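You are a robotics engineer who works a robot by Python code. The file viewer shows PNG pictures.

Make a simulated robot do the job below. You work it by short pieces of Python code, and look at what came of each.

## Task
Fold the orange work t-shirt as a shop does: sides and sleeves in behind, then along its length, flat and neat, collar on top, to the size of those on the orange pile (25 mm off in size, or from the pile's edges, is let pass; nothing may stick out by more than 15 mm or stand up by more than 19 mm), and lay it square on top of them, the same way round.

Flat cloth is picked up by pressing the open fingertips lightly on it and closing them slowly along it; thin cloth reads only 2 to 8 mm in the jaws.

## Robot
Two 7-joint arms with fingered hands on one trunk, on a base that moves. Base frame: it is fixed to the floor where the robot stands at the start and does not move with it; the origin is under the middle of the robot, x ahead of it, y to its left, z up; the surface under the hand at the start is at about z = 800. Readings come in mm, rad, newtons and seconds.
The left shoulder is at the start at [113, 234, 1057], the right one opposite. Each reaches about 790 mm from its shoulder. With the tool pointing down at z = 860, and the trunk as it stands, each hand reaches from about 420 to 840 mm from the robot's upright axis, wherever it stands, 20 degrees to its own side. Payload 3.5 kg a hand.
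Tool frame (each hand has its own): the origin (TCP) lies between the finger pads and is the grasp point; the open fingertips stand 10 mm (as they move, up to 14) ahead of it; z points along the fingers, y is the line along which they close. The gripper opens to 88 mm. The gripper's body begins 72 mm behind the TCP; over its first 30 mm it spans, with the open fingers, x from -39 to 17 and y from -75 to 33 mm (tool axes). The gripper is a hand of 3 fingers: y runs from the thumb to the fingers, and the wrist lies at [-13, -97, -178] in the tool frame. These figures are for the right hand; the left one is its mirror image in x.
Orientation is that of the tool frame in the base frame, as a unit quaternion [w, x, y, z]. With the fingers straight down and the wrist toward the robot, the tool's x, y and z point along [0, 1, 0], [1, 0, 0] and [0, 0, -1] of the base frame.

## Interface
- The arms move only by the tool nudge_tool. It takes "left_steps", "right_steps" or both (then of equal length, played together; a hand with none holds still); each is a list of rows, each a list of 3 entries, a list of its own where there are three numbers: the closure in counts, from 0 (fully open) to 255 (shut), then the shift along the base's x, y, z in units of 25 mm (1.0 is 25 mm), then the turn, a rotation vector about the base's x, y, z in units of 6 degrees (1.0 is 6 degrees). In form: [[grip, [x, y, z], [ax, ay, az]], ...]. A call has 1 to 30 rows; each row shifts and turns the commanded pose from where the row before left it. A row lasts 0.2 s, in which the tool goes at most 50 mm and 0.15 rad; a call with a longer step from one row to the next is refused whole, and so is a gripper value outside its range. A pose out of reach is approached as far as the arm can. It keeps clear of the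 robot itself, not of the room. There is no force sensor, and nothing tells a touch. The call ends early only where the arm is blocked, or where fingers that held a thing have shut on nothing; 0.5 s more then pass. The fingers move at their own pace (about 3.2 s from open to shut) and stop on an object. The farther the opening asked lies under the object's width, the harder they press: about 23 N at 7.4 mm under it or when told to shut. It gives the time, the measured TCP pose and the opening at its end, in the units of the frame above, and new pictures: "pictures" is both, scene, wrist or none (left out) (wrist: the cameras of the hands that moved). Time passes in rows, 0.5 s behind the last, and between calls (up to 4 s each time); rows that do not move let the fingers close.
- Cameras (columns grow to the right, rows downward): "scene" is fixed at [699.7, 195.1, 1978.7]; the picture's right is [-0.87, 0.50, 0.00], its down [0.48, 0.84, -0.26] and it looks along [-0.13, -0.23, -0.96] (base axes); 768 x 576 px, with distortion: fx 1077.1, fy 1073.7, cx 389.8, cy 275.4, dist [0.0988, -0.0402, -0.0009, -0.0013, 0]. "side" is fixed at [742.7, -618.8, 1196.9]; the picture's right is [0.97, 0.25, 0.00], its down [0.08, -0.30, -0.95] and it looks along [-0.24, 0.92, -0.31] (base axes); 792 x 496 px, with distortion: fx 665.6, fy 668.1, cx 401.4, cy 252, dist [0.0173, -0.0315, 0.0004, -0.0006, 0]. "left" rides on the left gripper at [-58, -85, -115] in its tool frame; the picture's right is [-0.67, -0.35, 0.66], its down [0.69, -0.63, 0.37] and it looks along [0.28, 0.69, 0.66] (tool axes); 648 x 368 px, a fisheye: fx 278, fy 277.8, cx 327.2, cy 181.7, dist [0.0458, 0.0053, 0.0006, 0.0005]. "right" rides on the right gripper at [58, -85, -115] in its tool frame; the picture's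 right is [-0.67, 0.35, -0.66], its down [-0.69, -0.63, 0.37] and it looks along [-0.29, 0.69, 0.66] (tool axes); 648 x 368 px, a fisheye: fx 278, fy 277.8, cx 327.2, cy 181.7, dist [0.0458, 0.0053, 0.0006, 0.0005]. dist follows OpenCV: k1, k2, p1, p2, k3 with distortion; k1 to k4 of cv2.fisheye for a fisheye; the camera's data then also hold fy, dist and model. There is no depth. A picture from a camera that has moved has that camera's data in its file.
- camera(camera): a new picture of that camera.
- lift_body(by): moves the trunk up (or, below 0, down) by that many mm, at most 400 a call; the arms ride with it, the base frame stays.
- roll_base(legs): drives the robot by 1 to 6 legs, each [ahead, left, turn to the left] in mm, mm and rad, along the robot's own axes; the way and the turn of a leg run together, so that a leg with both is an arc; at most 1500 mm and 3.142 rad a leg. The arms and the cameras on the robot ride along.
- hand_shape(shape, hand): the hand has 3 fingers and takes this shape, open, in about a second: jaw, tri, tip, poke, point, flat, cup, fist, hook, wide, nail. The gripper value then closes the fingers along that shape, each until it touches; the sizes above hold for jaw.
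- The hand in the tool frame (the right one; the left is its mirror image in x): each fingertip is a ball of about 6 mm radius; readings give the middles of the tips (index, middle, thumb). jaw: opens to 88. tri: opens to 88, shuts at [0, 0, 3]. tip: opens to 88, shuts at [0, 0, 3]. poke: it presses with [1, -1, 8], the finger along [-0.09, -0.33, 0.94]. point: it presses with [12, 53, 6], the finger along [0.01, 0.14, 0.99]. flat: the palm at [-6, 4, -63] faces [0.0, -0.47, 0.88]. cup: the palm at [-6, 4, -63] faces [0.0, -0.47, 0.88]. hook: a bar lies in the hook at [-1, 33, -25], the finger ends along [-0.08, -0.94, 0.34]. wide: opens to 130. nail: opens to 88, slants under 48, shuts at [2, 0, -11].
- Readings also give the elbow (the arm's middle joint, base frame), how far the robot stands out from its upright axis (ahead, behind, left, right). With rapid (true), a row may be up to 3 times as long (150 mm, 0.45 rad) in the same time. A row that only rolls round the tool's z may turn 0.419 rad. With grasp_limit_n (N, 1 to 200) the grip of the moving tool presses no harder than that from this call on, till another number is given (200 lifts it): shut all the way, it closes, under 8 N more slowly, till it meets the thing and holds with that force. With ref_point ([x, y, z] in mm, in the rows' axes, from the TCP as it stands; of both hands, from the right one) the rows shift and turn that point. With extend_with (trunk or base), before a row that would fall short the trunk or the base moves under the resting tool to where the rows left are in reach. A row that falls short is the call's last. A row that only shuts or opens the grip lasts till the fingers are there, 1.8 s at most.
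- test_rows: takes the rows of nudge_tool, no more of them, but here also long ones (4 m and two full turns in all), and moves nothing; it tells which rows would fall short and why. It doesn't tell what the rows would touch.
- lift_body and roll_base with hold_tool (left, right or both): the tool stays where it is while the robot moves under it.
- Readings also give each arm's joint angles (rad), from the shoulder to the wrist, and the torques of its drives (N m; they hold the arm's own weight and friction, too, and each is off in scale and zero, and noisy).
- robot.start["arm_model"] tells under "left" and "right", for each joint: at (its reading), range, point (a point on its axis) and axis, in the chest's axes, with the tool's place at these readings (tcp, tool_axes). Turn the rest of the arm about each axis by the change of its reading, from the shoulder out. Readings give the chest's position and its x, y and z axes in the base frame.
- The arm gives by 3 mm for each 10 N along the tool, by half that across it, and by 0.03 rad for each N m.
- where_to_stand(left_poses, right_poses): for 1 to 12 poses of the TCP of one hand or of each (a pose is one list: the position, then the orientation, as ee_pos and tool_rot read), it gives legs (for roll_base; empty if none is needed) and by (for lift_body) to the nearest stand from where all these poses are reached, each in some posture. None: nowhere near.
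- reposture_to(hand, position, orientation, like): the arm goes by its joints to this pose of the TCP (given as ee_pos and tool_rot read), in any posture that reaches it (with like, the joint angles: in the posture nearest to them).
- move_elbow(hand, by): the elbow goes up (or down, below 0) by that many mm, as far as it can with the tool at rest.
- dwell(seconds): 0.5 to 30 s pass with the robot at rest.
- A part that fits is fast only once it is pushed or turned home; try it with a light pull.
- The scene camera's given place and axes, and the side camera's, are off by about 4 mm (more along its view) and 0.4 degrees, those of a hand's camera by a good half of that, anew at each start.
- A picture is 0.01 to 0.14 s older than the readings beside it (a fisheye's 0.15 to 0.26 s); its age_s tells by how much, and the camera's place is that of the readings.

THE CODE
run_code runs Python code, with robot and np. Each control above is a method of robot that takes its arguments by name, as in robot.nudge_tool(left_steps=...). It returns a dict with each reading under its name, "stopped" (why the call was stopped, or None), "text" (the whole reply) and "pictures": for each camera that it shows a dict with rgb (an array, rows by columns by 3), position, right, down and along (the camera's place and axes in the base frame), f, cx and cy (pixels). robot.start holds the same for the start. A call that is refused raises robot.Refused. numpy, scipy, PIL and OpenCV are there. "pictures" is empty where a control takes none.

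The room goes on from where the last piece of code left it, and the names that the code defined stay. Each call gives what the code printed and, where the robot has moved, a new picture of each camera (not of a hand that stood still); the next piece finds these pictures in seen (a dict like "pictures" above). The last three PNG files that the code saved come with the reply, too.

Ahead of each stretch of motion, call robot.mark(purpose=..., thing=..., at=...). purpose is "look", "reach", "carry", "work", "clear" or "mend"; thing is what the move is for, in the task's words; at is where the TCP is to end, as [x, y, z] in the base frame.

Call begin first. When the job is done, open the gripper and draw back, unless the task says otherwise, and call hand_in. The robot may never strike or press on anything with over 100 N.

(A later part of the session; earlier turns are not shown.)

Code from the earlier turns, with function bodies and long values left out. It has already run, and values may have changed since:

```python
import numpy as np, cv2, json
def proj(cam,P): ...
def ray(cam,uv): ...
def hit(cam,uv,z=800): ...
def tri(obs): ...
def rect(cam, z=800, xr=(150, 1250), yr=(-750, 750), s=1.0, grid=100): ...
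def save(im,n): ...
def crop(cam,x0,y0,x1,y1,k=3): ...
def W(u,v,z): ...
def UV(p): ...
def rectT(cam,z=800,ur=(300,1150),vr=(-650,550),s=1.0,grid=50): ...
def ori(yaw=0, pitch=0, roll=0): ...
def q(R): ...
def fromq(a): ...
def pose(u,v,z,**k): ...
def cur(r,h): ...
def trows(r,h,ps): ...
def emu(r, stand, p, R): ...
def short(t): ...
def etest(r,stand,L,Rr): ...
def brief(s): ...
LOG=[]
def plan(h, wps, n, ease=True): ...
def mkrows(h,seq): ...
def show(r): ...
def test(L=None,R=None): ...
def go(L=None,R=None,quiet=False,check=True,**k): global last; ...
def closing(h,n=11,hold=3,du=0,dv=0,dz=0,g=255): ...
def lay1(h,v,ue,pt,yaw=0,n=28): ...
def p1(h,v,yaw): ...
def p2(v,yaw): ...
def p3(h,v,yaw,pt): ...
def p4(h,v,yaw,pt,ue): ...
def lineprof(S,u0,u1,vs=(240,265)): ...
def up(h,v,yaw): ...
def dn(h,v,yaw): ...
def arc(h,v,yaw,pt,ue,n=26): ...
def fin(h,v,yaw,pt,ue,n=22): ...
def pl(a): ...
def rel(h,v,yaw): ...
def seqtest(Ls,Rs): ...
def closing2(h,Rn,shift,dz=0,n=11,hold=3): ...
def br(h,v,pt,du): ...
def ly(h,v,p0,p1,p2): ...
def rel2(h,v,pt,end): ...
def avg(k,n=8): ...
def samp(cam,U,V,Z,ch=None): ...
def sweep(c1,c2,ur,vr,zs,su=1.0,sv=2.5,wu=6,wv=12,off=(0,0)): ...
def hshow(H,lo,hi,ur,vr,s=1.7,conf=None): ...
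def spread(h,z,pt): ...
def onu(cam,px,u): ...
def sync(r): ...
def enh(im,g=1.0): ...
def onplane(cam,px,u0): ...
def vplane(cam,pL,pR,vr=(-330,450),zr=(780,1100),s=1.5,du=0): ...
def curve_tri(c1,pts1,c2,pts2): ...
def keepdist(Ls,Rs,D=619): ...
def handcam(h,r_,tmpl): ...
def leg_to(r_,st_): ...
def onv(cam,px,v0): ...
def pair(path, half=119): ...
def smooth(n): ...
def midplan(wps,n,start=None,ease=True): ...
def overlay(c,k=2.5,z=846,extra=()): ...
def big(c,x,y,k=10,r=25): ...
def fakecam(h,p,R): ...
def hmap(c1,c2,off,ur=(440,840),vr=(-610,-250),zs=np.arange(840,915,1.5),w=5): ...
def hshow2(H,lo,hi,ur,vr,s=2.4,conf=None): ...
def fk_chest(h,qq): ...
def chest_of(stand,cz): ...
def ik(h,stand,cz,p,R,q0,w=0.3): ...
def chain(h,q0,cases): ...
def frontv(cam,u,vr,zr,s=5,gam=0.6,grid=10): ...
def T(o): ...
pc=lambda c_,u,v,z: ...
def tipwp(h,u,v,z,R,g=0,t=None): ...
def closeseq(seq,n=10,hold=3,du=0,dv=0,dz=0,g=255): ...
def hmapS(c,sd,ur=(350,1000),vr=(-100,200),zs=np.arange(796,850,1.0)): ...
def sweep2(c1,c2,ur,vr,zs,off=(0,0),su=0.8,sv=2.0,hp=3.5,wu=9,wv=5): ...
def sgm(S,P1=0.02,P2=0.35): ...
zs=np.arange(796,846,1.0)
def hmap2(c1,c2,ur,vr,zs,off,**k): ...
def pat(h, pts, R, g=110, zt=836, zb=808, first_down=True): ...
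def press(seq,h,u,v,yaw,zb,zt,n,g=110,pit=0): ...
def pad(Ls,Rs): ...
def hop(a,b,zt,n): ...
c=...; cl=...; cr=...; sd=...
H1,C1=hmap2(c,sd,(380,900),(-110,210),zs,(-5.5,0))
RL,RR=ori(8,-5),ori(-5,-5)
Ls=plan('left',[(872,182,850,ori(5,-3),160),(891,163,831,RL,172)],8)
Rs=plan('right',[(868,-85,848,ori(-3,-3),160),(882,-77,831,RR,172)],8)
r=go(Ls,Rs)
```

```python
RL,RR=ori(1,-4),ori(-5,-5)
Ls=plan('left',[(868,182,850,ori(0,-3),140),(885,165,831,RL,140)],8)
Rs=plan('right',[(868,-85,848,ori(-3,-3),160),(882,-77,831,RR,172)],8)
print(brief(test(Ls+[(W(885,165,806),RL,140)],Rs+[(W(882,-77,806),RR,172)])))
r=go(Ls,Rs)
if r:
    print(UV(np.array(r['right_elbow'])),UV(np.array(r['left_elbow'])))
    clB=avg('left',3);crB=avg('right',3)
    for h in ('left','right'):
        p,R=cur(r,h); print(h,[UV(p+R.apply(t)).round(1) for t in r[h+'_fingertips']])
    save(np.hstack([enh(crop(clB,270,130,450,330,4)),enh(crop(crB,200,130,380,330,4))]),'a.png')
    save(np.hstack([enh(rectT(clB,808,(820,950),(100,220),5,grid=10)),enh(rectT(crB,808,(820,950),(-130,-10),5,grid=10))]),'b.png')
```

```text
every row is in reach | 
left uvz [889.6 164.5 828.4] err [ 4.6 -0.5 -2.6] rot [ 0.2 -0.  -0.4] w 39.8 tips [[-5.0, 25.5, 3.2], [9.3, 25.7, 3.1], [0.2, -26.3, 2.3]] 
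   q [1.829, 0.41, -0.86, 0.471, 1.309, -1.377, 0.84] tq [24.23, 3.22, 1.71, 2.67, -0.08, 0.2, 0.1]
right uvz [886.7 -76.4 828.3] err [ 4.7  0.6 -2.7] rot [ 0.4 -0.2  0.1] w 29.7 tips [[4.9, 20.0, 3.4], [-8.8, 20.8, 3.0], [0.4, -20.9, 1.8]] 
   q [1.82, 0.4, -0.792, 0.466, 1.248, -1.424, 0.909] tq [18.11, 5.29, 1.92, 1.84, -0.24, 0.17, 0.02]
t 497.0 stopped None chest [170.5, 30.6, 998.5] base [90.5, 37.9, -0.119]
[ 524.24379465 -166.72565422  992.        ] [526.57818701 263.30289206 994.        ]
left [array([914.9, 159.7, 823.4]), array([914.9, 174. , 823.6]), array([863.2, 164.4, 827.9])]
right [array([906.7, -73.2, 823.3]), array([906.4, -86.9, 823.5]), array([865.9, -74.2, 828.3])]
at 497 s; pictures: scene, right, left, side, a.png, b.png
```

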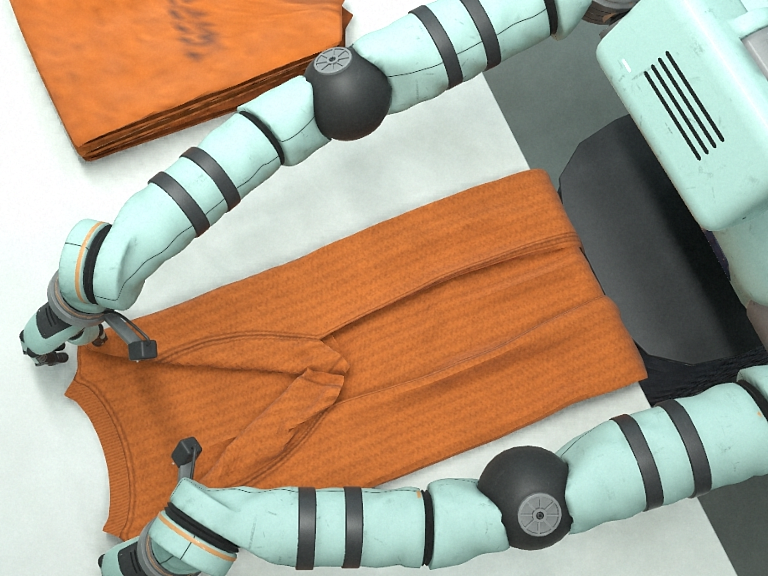

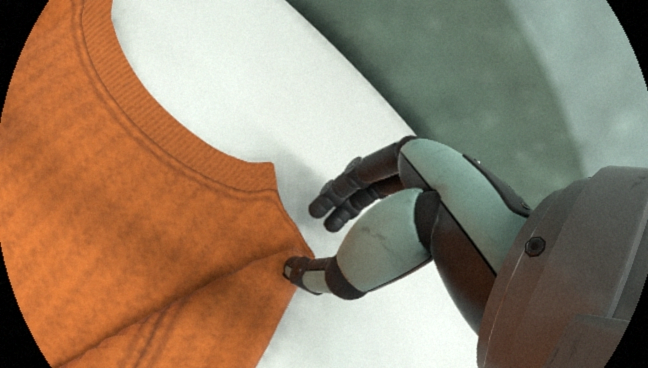

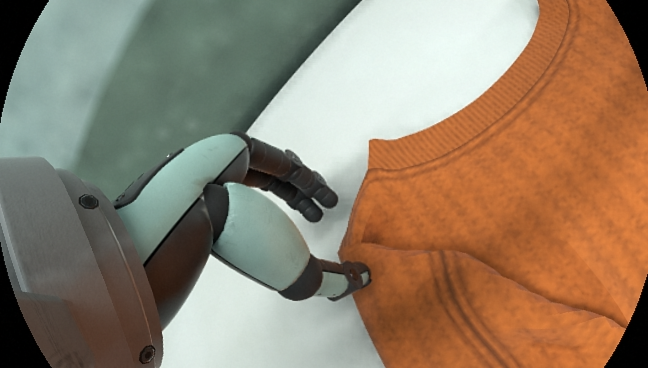

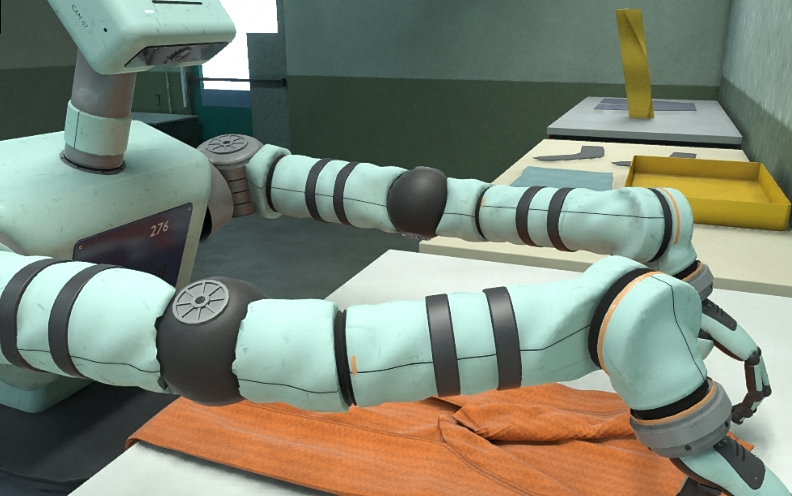

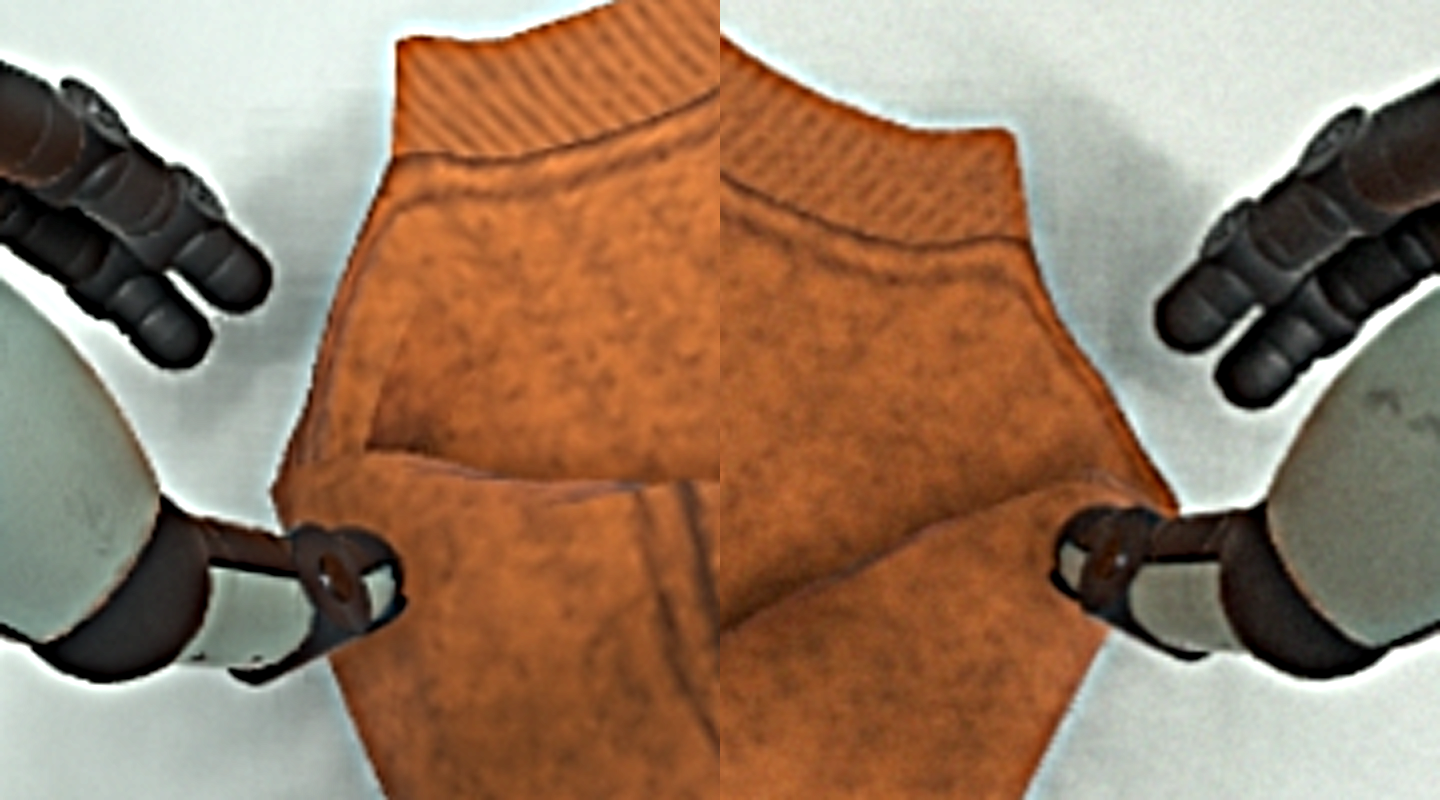

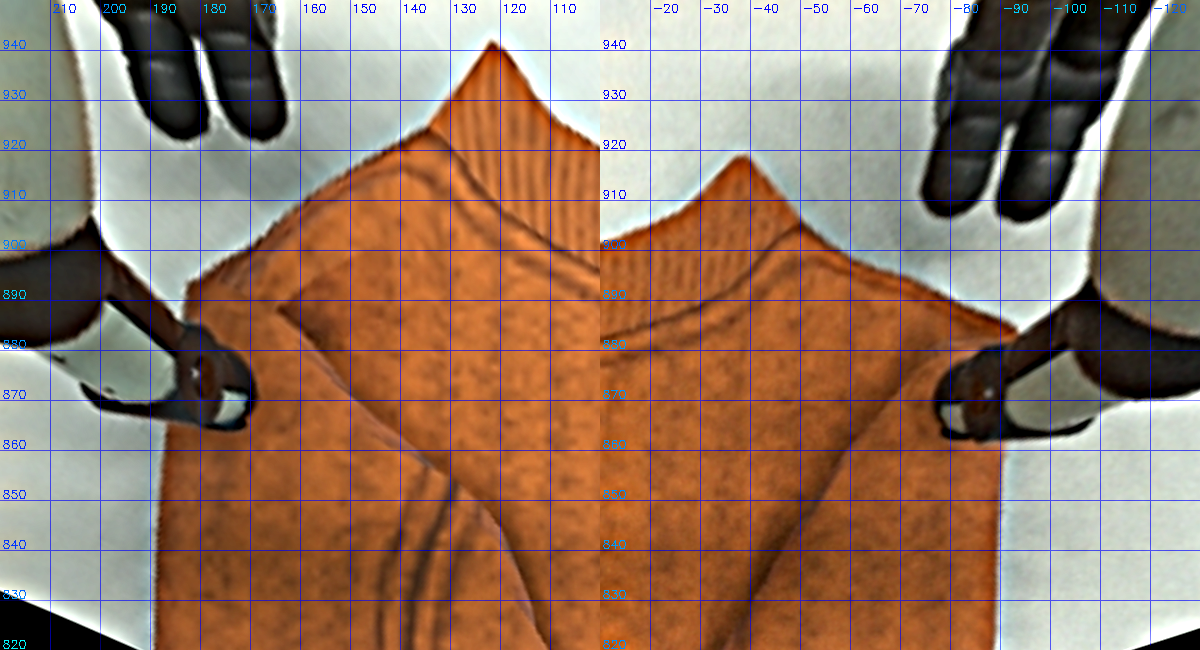

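```python
import inspect
from PIL import Image
cs=robot.camera(camera='scene')['pictures']['scene']
cd=robot.camera(camera='side')['pictures']['side']
cl=robot.camera(camera='left')['pictures']['left']
cr=robot.camera(camera='right')['pictures']['right']
Image.fromarray(cs['rgb']).resize((1152,864)).save('a.png')
Image.fromarray(cd['rgb']).resize((1188,744)).save('b.png')
Image.fromarray(np.vstack([cl['rgb'],cr['rgb']])).resize((972,1104)).save('c.png')
```

```text
at 497 s; pictures: a.png, b.png, c.png
```

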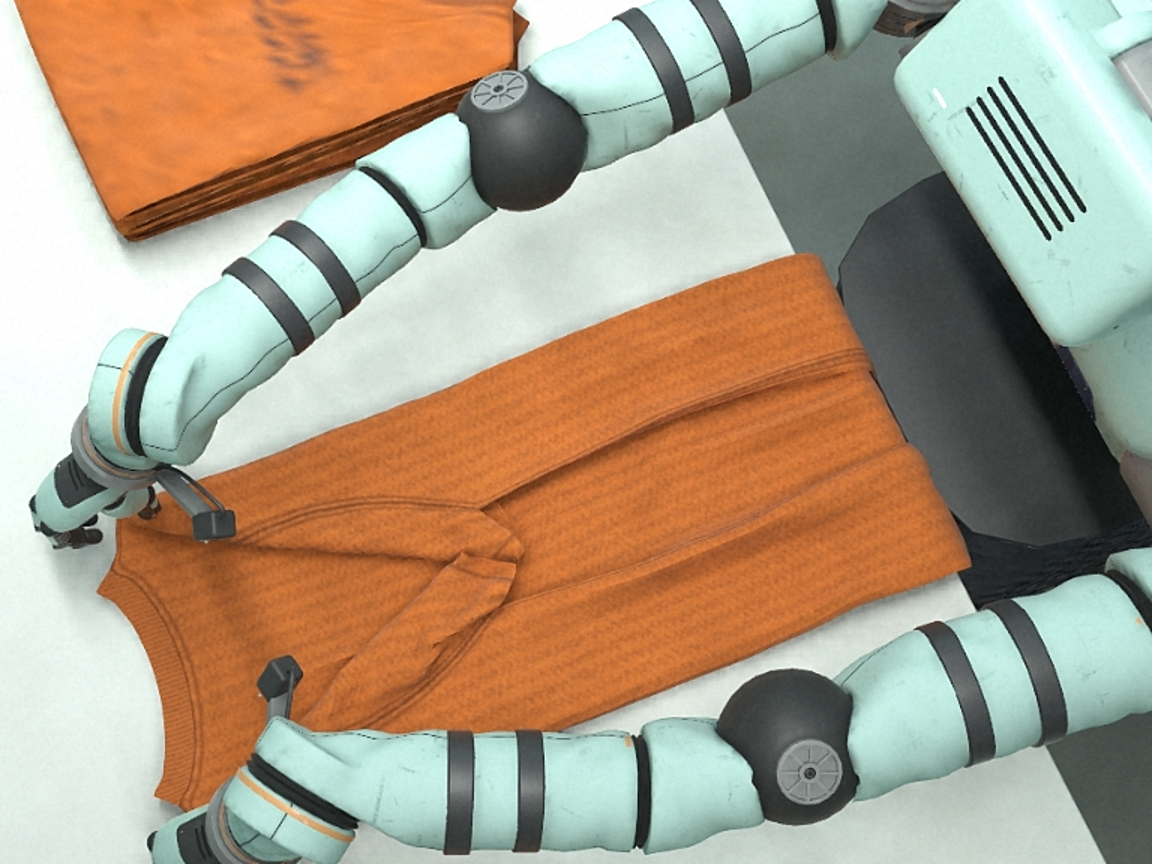

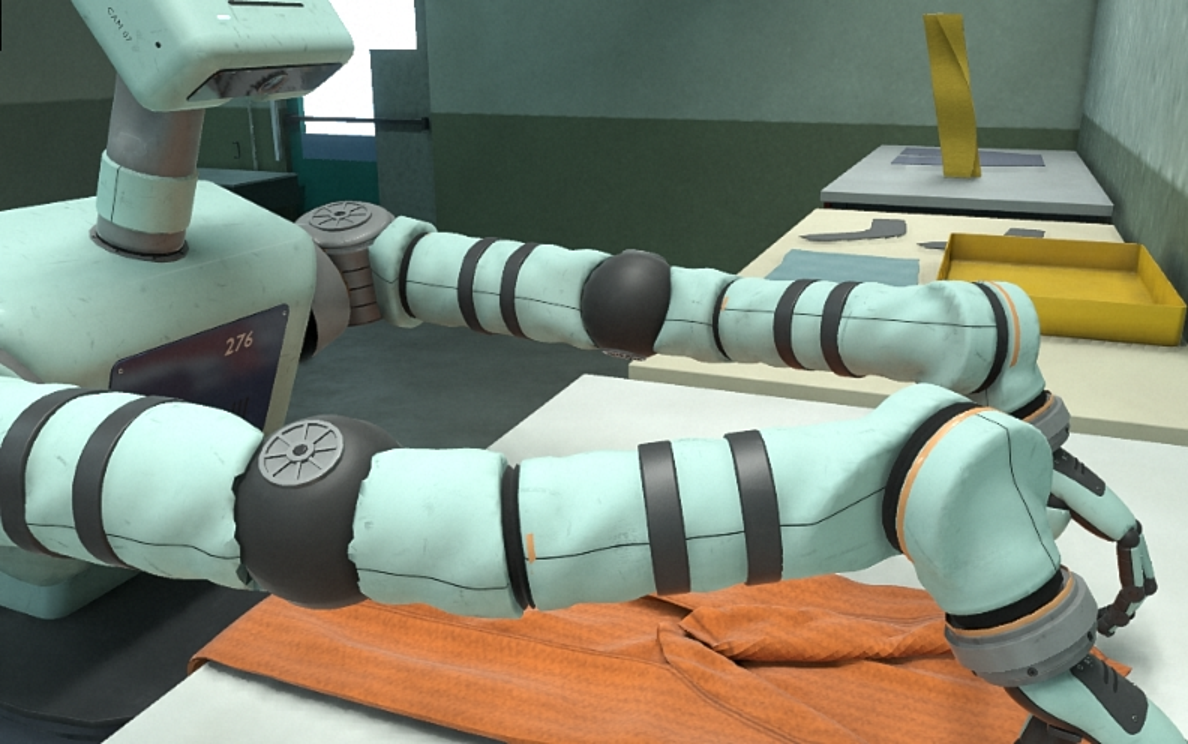

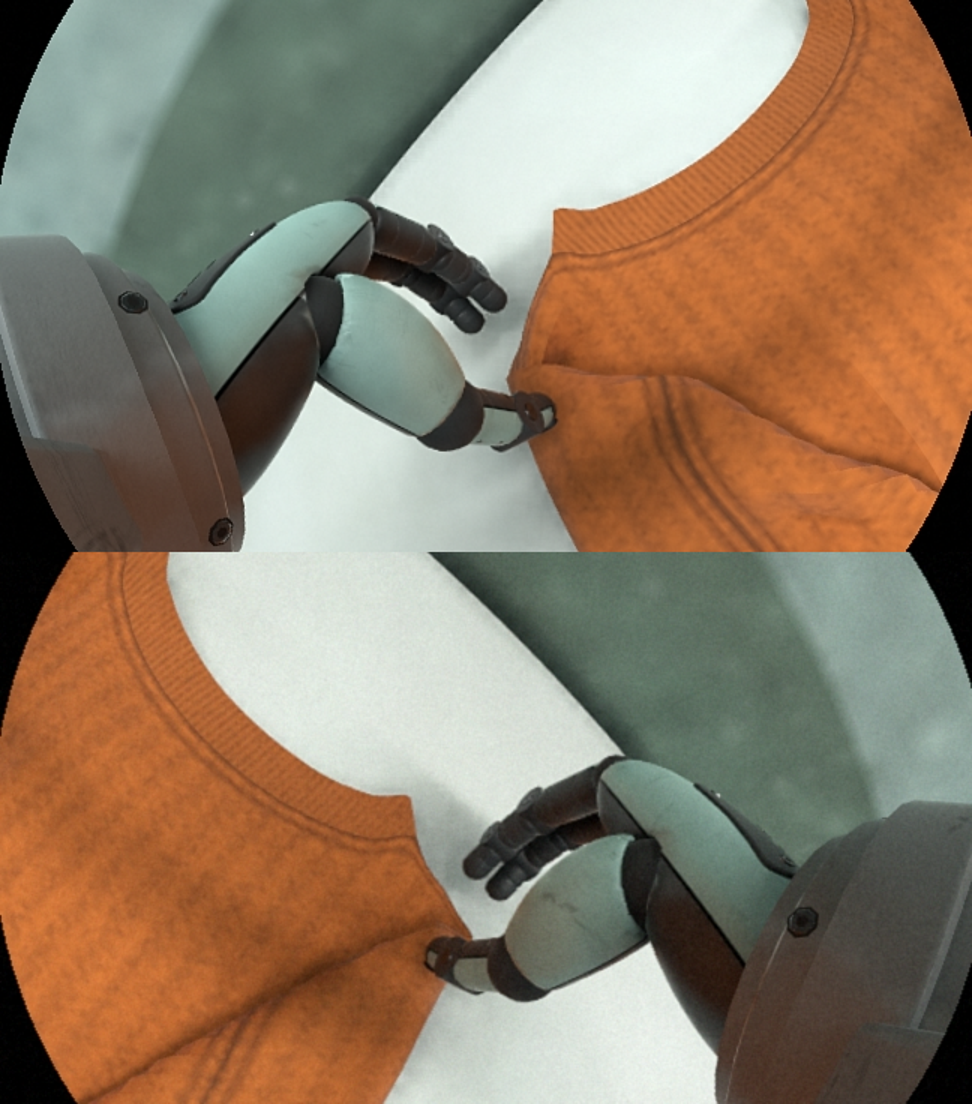

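```python
robot.mark(purpose='reach',thing='orange work t-shirt, both shoulders',at=W(884,165,808).tolist())
L=plan('left',[(884,165,808,RL,140)],4); R_=plan('right',[(880,-77,808,RR,172)],4)
r=go(L,R_)
for h in ('left','right'):
    p,Rm=cur(r,h); print(h,np.round(UV(p),1),[np.round(UV(p+Rm.apply(t)),1).tolist() for t in r[h+'_fingertips']])
```

```text
left uvz [886.1 164.2 811.1] err [ 2.1 -0.8  3.1] rot [ 0.1  0.1 -0.4] w 39.6 tips [[-5.0, 25.5, 3.2], [9.3, 25.7, 3.1], [0.1, -24.3, 1.9]] 
   q [1.796, 0.4, -0.864, 0.468, 1.286, -1.339, 0.834] tq [15.19, 0.43, 0.75, 0.82, 0.63, -0.31, 0.01]
right uvz [882.6 -76.4 811.5] err [2.6 0.6 3.5] rot [ 0.4 -0.5  0.1] w 28.5 tips [[4.9, 20.0, 3.4], [-8.8, 20.8, 3.0], [-0.1, -19.1, 1.4]] 
   q [1.775, 0.405, -0.798, 0.503, 1.225, -1.396, 0.923] tq [9.78, 1.97, 0.94, -0.85, 0.23, -0.77, -0.17]
t 498.2 stopped None chest [166.8, 31.0, 999.4] base [90.5, 37.9, -0.119]
left [886.1 164.2 811.1] [[911.4, 159.4, 806.1], [911.4, 173.7, 806.2], [861.7, 164.0, 810.9]]
right [882.6 -76.4 811.5] [[902.6, -73.1, 806.5], [902.3, -86.8, 806.8], [863.5, -74.8, 811.6]]
at 498 s; pictures: scene, right, left, side
```

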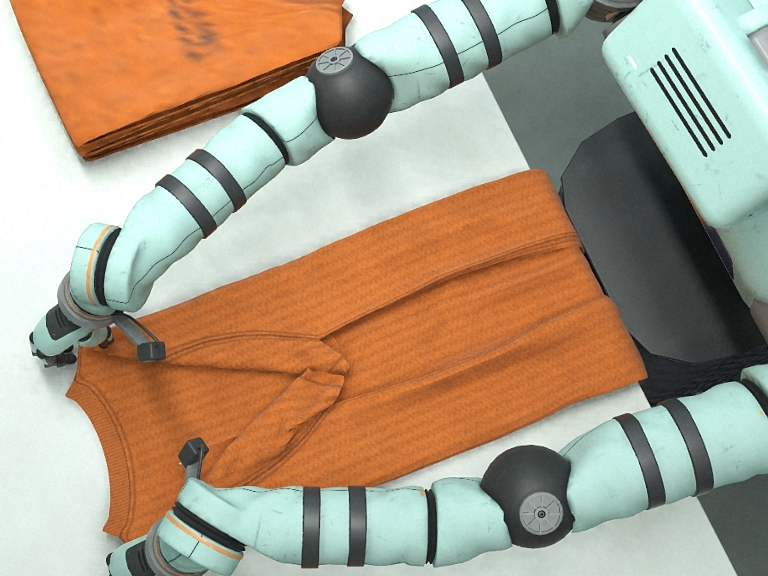

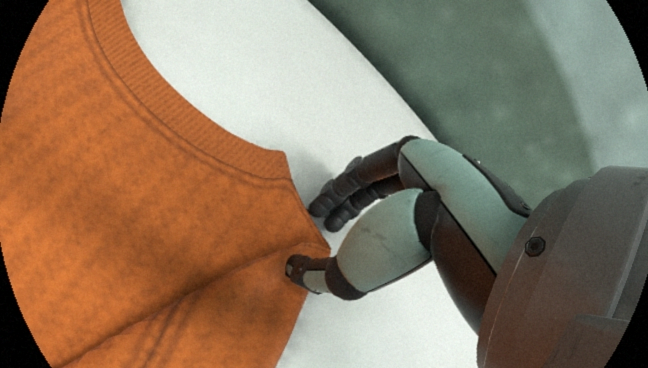

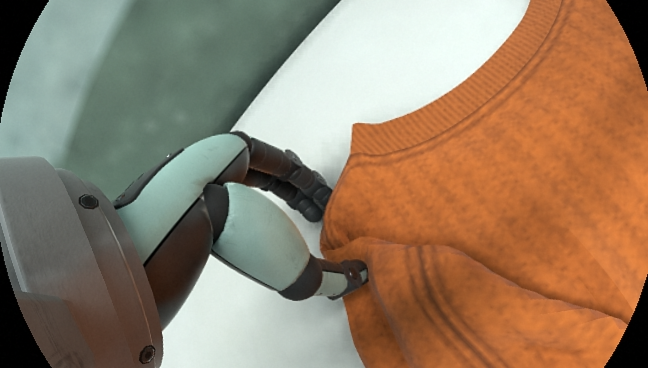

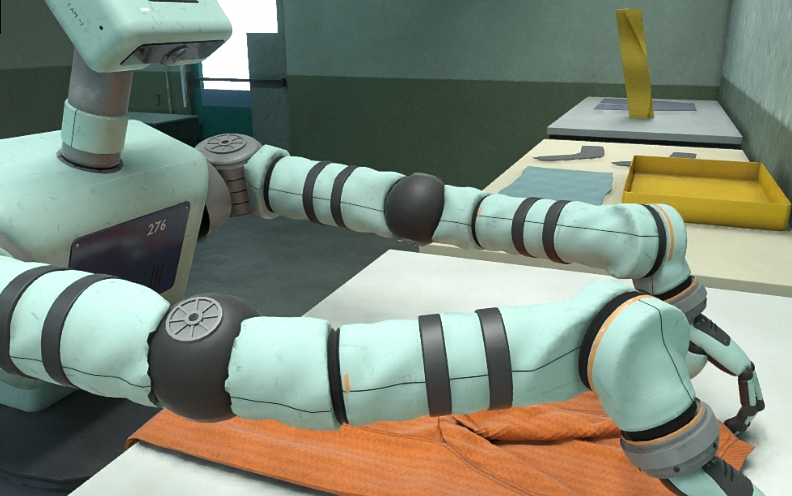

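```python
robot.mark(purpose='reach',thing='orange work t-shirt, both shoulders',at=W(868,165,808).tolist())
L=closing('left',n=9,hold=3,du=-15,dz=-0.5); R_=closing('right',n=9,hold=3,du=-11,dz=-0.5)
r=go(L,R_)
for h in ('left','right'):
    p,Rm=cur(r,h); print(h,np.round(UV(p),1),[np.round(UV(p+Rm.apply(t)),1).tolist() for t in r[h+'_fingertips']])
```

```text
left uvz [870.5 163.6 809.9] err [ 1.5 -1.4  2.4] rot [-0.1 -0.3 -0.5] w 10.3 tips [[-4.5, 10.4, 3.3], [9.0, 10.1, 1.9], [-2.6, -1.6, -0.3]] 
   q [1.716, 0.497, -0.866, 0.738, 1.286, -1.44, 0.997] tq [13.99, 1.73, 0.5, 0.28, 0.15, -0.75, -0.14]
right uvz [870.8 -76.9 810. ] err [1.8 0.1 2.5] rot [ 0.4 -0.2  0.1] w 8.1 tips [[10.1, 7.1, 2.2], [-9.1, 9.4, 1.6], [0.5, -2.5, 0.1]] 
   q [1.717, 0.464, -0.794, 0.682, 1.236, -1.485, 1.031] tq [10.63, 2.73, 0.71, -0.73, 0.16, -0.74, -0.11]
t 500.9 stopped None chest [167.1, 30.6, 998.8] base [90.5, 37.9, -0.119]
left [870.5 163.6 809.9] [[880.7, 159.2, 805.9], [880.4, 172.7, 807.3], [868.9, 161.0, 810.3]]
right [870.8 -76.9 810. ] [[878.5, -67.4, 807.3], [879.2, -86.8, 807.5], [868.4, -76.2, 810.1]]
at 501 s; pictures: scene, right, left, side
```

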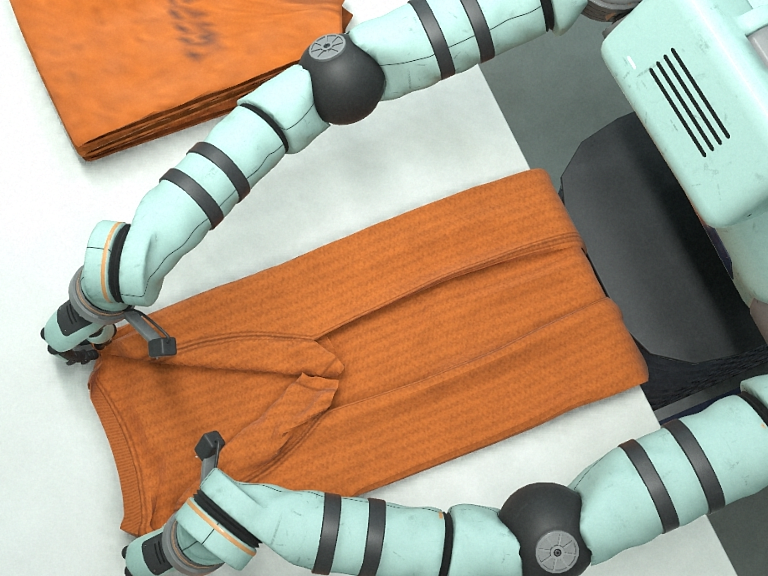

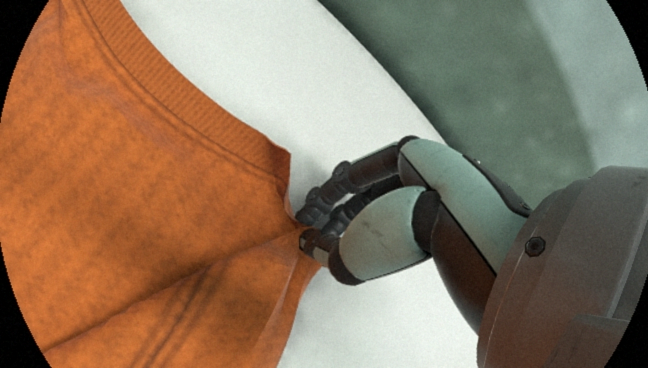

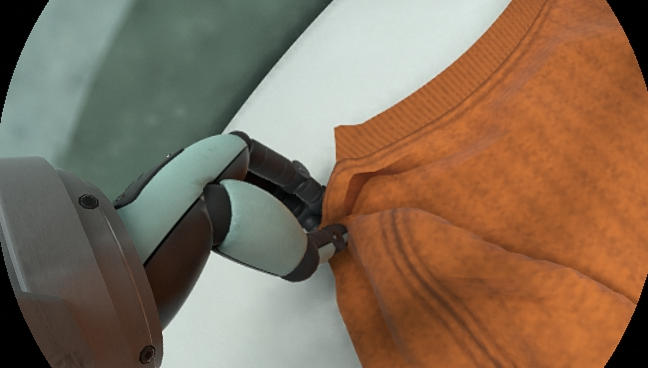

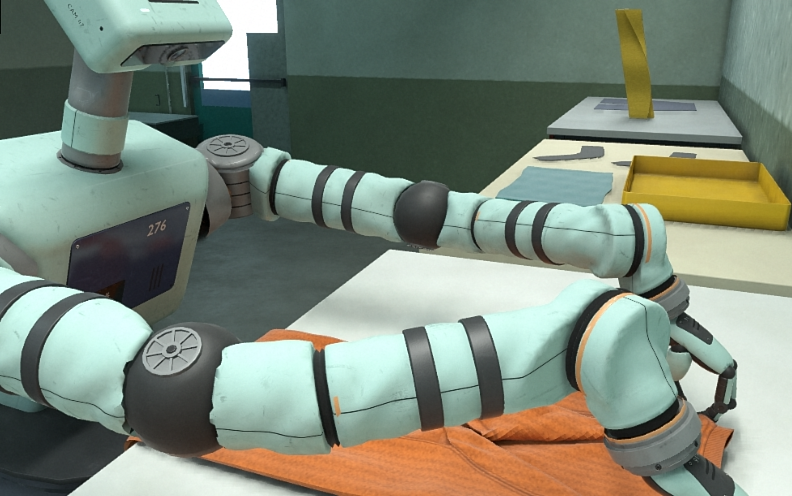

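```python
am=robot.start['arm_model']
print([j['range'] for j in am['left']['joints']] if 'joints' in am['left'] else am['left'])
for pit in (0,10,20,30):
    L=plan('left',[(868,165,860,ori(1,0),255),(852,166,950,ori(0,pit*0.6),255),(835,167,1010,ori(0,pit),255)],12)
    R_=plan('right',[(868,-76,860,ori(-4,0),255),(852,-75,950,ori(-2,pit*0.6),255),(835,-74,1010,ori(0,pit),255)],12)
    print(pit,brief(test(L,R_)))
```

```text
{'at': [1.69018, 1.40063, -0.83165, 2.28237, 2.04535, -1.97973, 1.92894], 'range': [[-1.15192, 2.96706], [-0.40143, 2.56563], [-2.56563, 2.56563], [0.03491, 2.51327], [-2.86234, 2.86234], [-2.86234, 2.86234], [-3.00197, 3.00197]], 'point': [[35.6, 172.9, 0.4], [55.3, 233.7, 21.8], [95.8, 309.2, 50.4], [206.9, 469.7, 135.0], [240.3, 390.4, 177.4], [267.5, 204.7, 228.1], [311.2, 204.8, 194.6]], 'axis': [[0.0012, -0.9553, -0.2956], [-0.1228, -0.2935, 0.948], [-0.4485, -0.8357, -0.3168], [0.6872, -0.0958, -0.7202], [-0.1399, 0.9553, -0.2605], [-0.891, 0.3002, -0.3406], [-0.794, -0.0007, 0.608]], 'slides': [False, False, False, False, False, False, False], 'tcp': [408.5, 192.1, 82.8], 'tool_axes': [[-0.0027, 1.0, -0.0024], [0.9634, 0.0033, 0.2682], [0.2682, -0.0016, -0.9634]]}
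0 every row is in reach | 
10 every row is in reach | 
20 every row is in reach | 
30 every row is in reach |
at 501 s; pictures: scene, side
```

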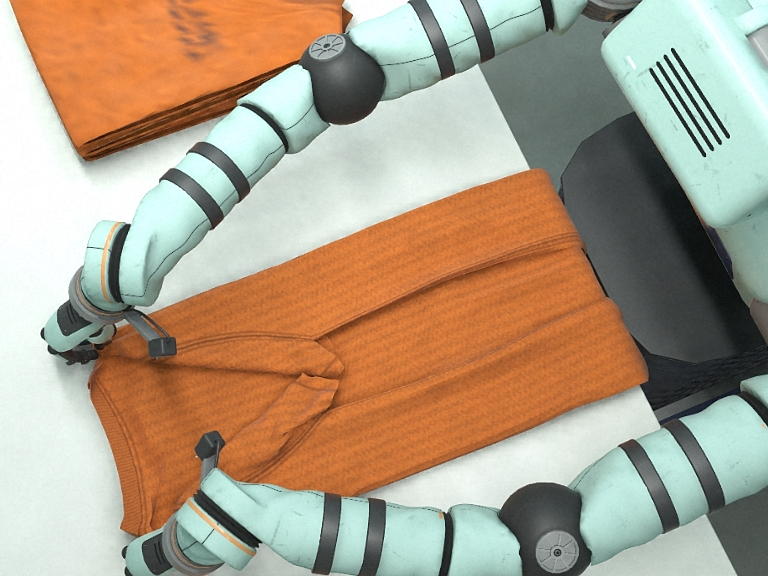

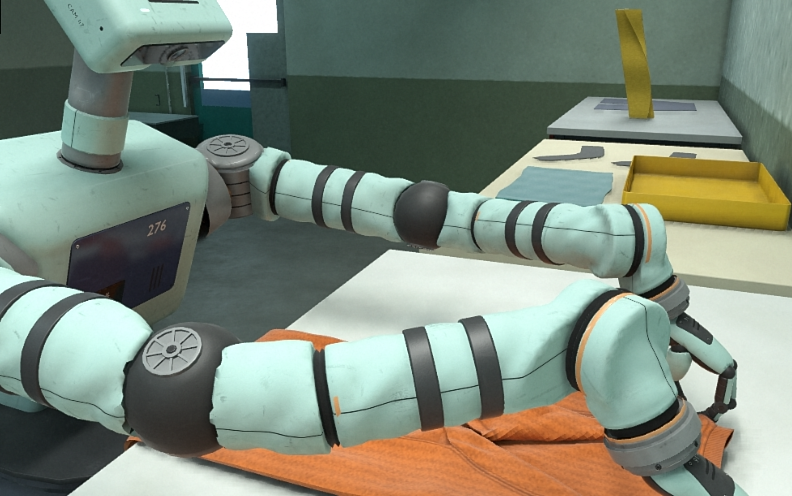

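```python
robot.mark(purpose='work',thing='orange work t-shirt, fold along its length',at=W(852,167,990).tolist())
L=plan('left',[(868,165,860,ori(1,0),255),(861,166,930,ori(0,8),255),(852,167,990,ori(0,15),255)],12)
R_=plan('right',[(868,-76,860,ori(-4,0),255),(861,-75,930,ori(-2,8),255),(852,-74,990,ori(0,15),255)],12)
r=go(L,R_)
```

```text
left uvz [853.5 166.6 987.2] err [ 1.5 -0.4 -2.8] rot [ 0.3 -0.1 -0.1] w 4.6 tips [[-6.5, 10.6, 4.0], [8.9, 7.7, 3.9], [-3.3, -2.3, 0.4]] 
   q [1.82, 0.742, -0.817, 1.236, 1.257, -1.628, 1.269] tq [22.35, 2.91, 3.79, 1.11, -0.37, 0.07, 0.03]
right uvz [853.9 -74.3 987.6] err [ 1.9 -0.3 -2.4] rot [0.4 0.1 0.2] w 5.1 tips [[5.6, 8.5, 3.0], [-9.0, 8.2, 3.3], [-0.5, -1.9, -0.3]] 
   q [1.785, 0.709, -0.73, 1.223, 1.222, -1.656, 1.232] tq [16.74, 4.26, 4.45, 0.47, -0.48, 0.1, 0.02]
t 503.9 stopped None chest [170.1, 30.4, 998.6] base [90.5, 37.9, -0.119]
at 504 s; pictures: scene, right, left, side
```

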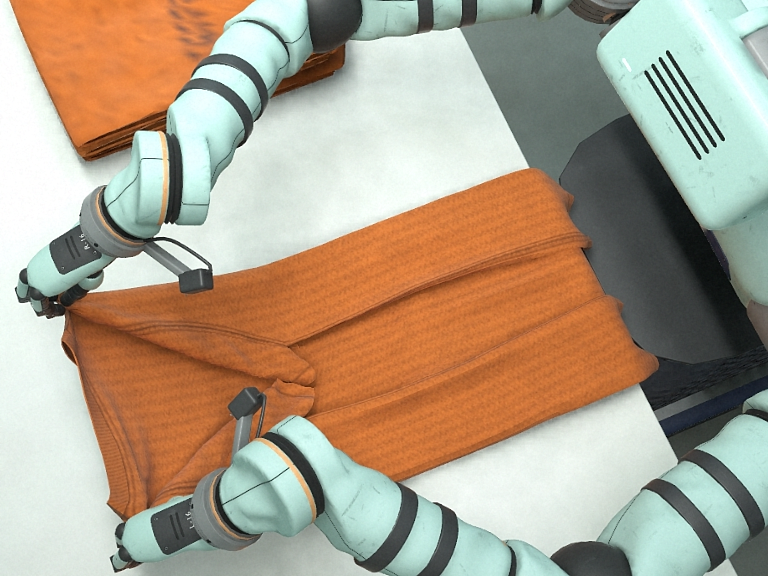

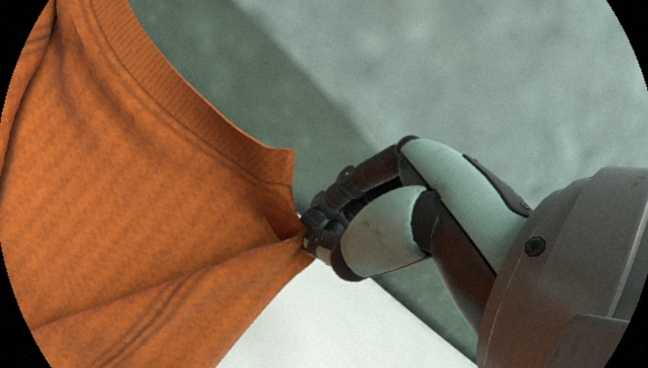

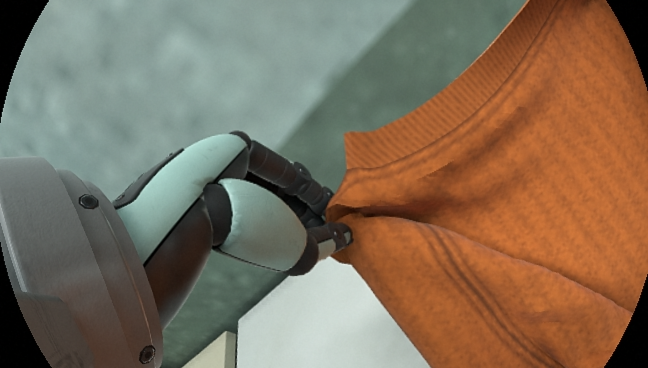

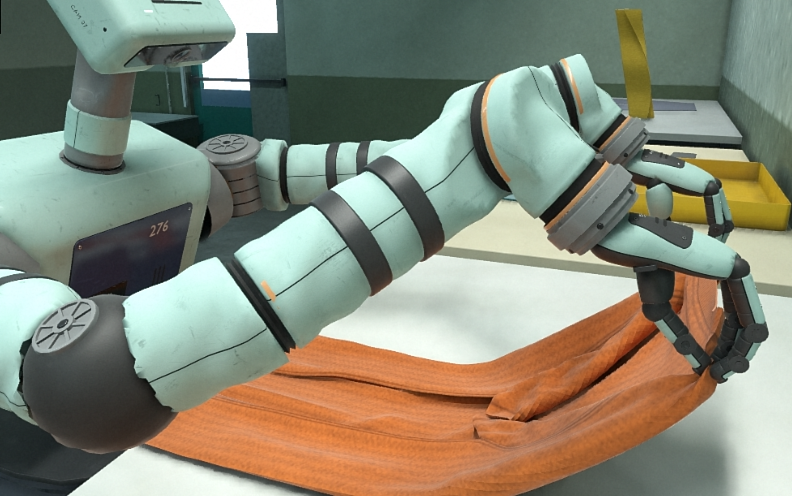

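```python
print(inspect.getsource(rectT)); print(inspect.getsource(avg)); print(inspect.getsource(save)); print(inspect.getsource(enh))
cs0=cs
cs1=avg('scene',4)
A=rectT(cs0,806,(250,750),(-130,230),2,False); B=rectT(cs1,806,(250,750),(-130,230),2,False)
print(type(A),np.shape(A))
```

```text
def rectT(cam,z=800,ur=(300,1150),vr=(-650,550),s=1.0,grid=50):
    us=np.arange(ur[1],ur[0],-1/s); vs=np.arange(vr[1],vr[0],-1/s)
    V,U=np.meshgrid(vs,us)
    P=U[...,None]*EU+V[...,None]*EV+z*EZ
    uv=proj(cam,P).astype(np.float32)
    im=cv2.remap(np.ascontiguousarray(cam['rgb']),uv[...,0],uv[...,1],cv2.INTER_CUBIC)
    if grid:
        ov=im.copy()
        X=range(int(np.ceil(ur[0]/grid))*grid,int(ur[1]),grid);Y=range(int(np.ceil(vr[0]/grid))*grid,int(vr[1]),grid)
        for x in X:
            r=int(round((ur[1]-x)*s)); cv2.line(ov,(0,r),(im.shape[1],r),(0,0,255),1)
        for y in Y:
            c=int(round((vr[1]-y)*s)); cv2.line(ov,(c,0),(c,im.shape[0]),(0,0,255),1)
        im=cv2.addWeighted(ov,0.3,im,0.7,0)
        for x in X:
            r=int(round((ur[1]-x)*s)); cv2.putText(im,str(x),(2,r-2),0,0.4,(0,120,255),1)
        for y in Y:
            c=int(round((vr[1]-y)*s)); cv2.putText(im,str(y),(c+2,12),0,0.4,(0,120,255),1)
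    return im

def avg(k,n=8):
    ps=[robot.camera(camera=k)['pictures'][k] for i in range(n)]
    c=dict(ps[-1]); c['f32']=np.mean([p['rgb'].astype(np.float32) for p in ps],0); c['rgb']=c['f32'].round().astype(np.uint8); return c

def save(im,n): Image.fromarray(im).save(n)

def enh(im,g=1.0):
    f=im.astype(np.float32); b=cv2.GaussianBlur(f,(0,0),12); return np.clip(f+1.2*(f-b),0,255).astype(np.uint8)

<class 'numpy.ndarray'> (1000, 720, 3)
at 505 s; pictures: none, as the robot has not moved
```

```python
A=rectT(cs0,806,(280,760),(-130,230),2,50); B=rectT(cs1,806,(280,760),(-130,230),2,50)
save(np.hstack([enh(A),enh(B)]),'a.png')
def slide(c0,c1,ur=(420,560),vr=(-60,150),z=806,rng=110):
    a=rectT(c0,z,ur,vr,2,0).astype(np.float32).mean(2); b=rectT(c1,z,(ur[0]-20,ur[1]+rng),(vr[0]-20,vr[1]+20),2,0).astype(np.float32).mean(2)
    def hp(x):
        x=cv2.GaussianBlur(x,(0,0),1.5); return x-cv2.GaussianBlur(x,(1,41),0)
    m=cv2.matchTemplate(hp(b),hp(a),cv2.TM_CCOEFF_NORMED); _,mx,_,loc=cv2.minMaxLoc(m)
    return rng-loc[1]/2, 20-loc[0]/2, mx
for vr in [(-70,-10),(20,80),(110,170)]:
    print(vr,slide(cs0,cs1,(360,480),vr))
```

```text
(-70, -10) (36.5, -2.0, 0.7053032517433167)
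(20, 80) (36.0, 0.0, 0.6040668487548828)
(110, 170) (38.0, 5.0, 0.6642123460769653)
at 505 s; pictures: a.png
```

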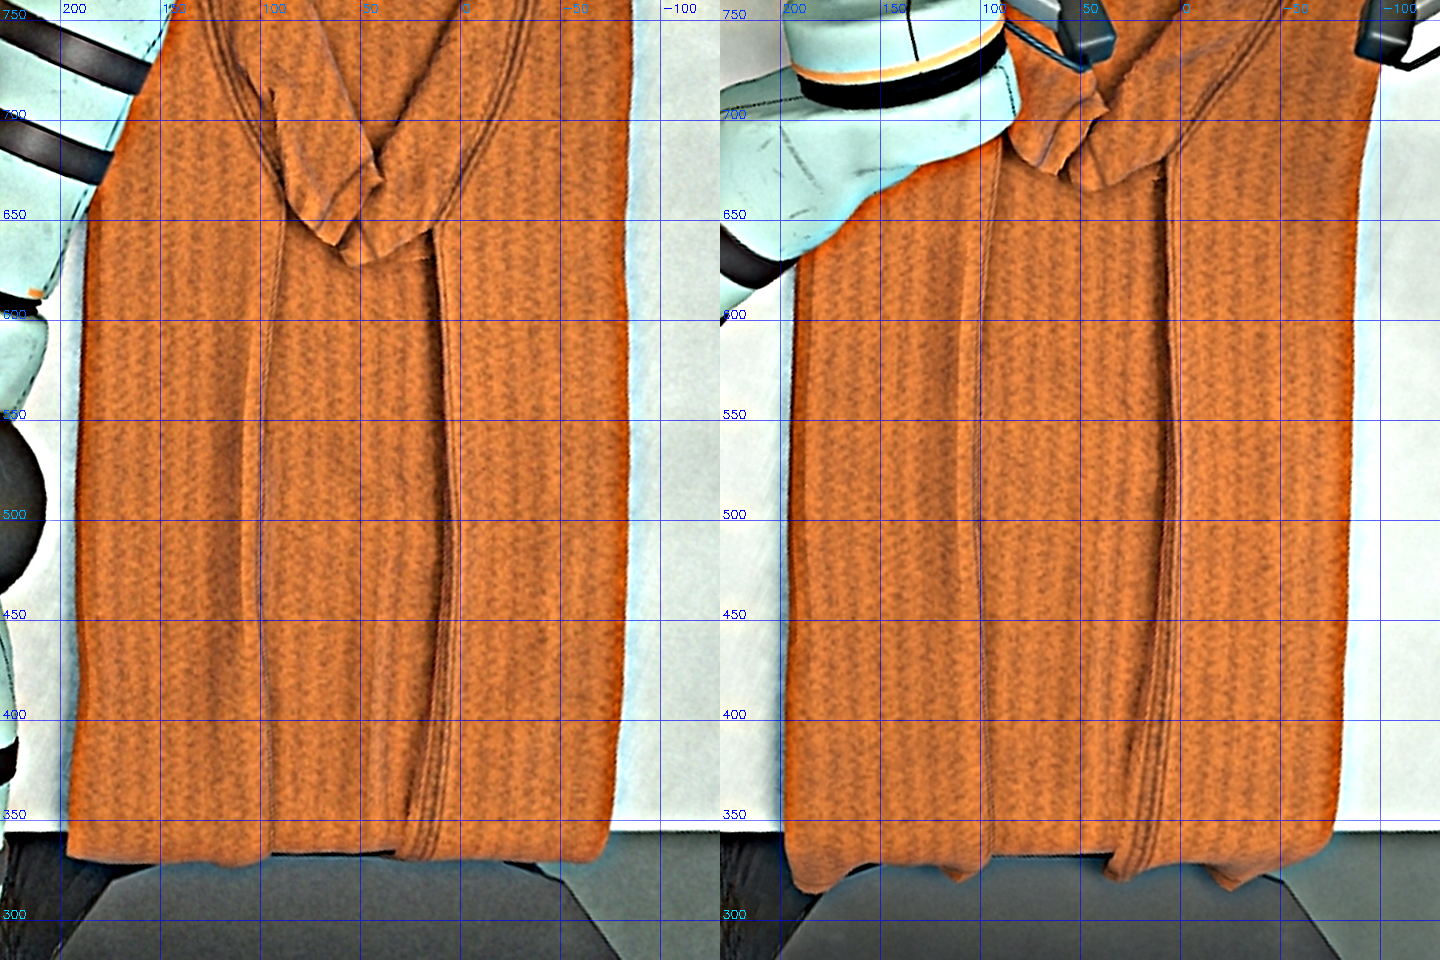

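```python
robot.mark(purpose='work',thing='orange work t-shirt, fold along its length',at=W(851,168,1036).tolist())
L=plan('left',[(851,168,1036,ori(0,22),255)],5)
R_=plan('right',[(851,-73,1036,ori(0,22),255)],5)
r=go(L,R_)
cs2=avg('scene',4)
for vr in [(-70,-10),(20,80),(110,170)]:
    print(vr,slide(cs0,cs2,(360,480),vr))
B=rectT(cs2,806,(280,760),(-130,230),2,50); save(enh(B),'a.png')
```

```text
left uvz [ 852.4  168.2 1032.6] err [ 1.4  0.2 -3.4] rot [ 0.   0.  -0.1] w 4.4 tips [[-7.4, 9.7, 4.4], [8.9, 7.7, 3.9], [-3.3, -2.3, 0.4]] 
   q [1.85, 0.775, -0.792, 1.299, 1.19, -1.611, 1.288] tq [22.51, 1.93, 3.52, 0.74, -0.44, 0.11, 0.04]
right uvz [ 852.4  -73.4 1033. ] err [ 1.4 -0.4 -3. ] rot [-0.2  0.1  0.1] w 5.1 tips [[5.6, 8.5, 3.0], [-9.0, 8.2, 3.3], [-0.6, -1.5, 0.5]] 
   q [1.82, 0.735, -0.714, 1.286, 1.155, -1.644, 1.248] tq [17.21, 4.3, 4.76, 0.27, -0.55, 0.18, -0.03]
t 506.3 stopped None chest [170.0, 30.5, 998.6] base [90.5, 37.9, -0.119]
(-70, -10) (89.5, -3.5, 0.6128777265548706)
(20, 80) (88.0, -1.0, 0.6470429301261902)
(110, 170) (88.0, 5.5, 0.5704590678215027)
at 507 s; pictures: scene, right, left, side, a.png
```

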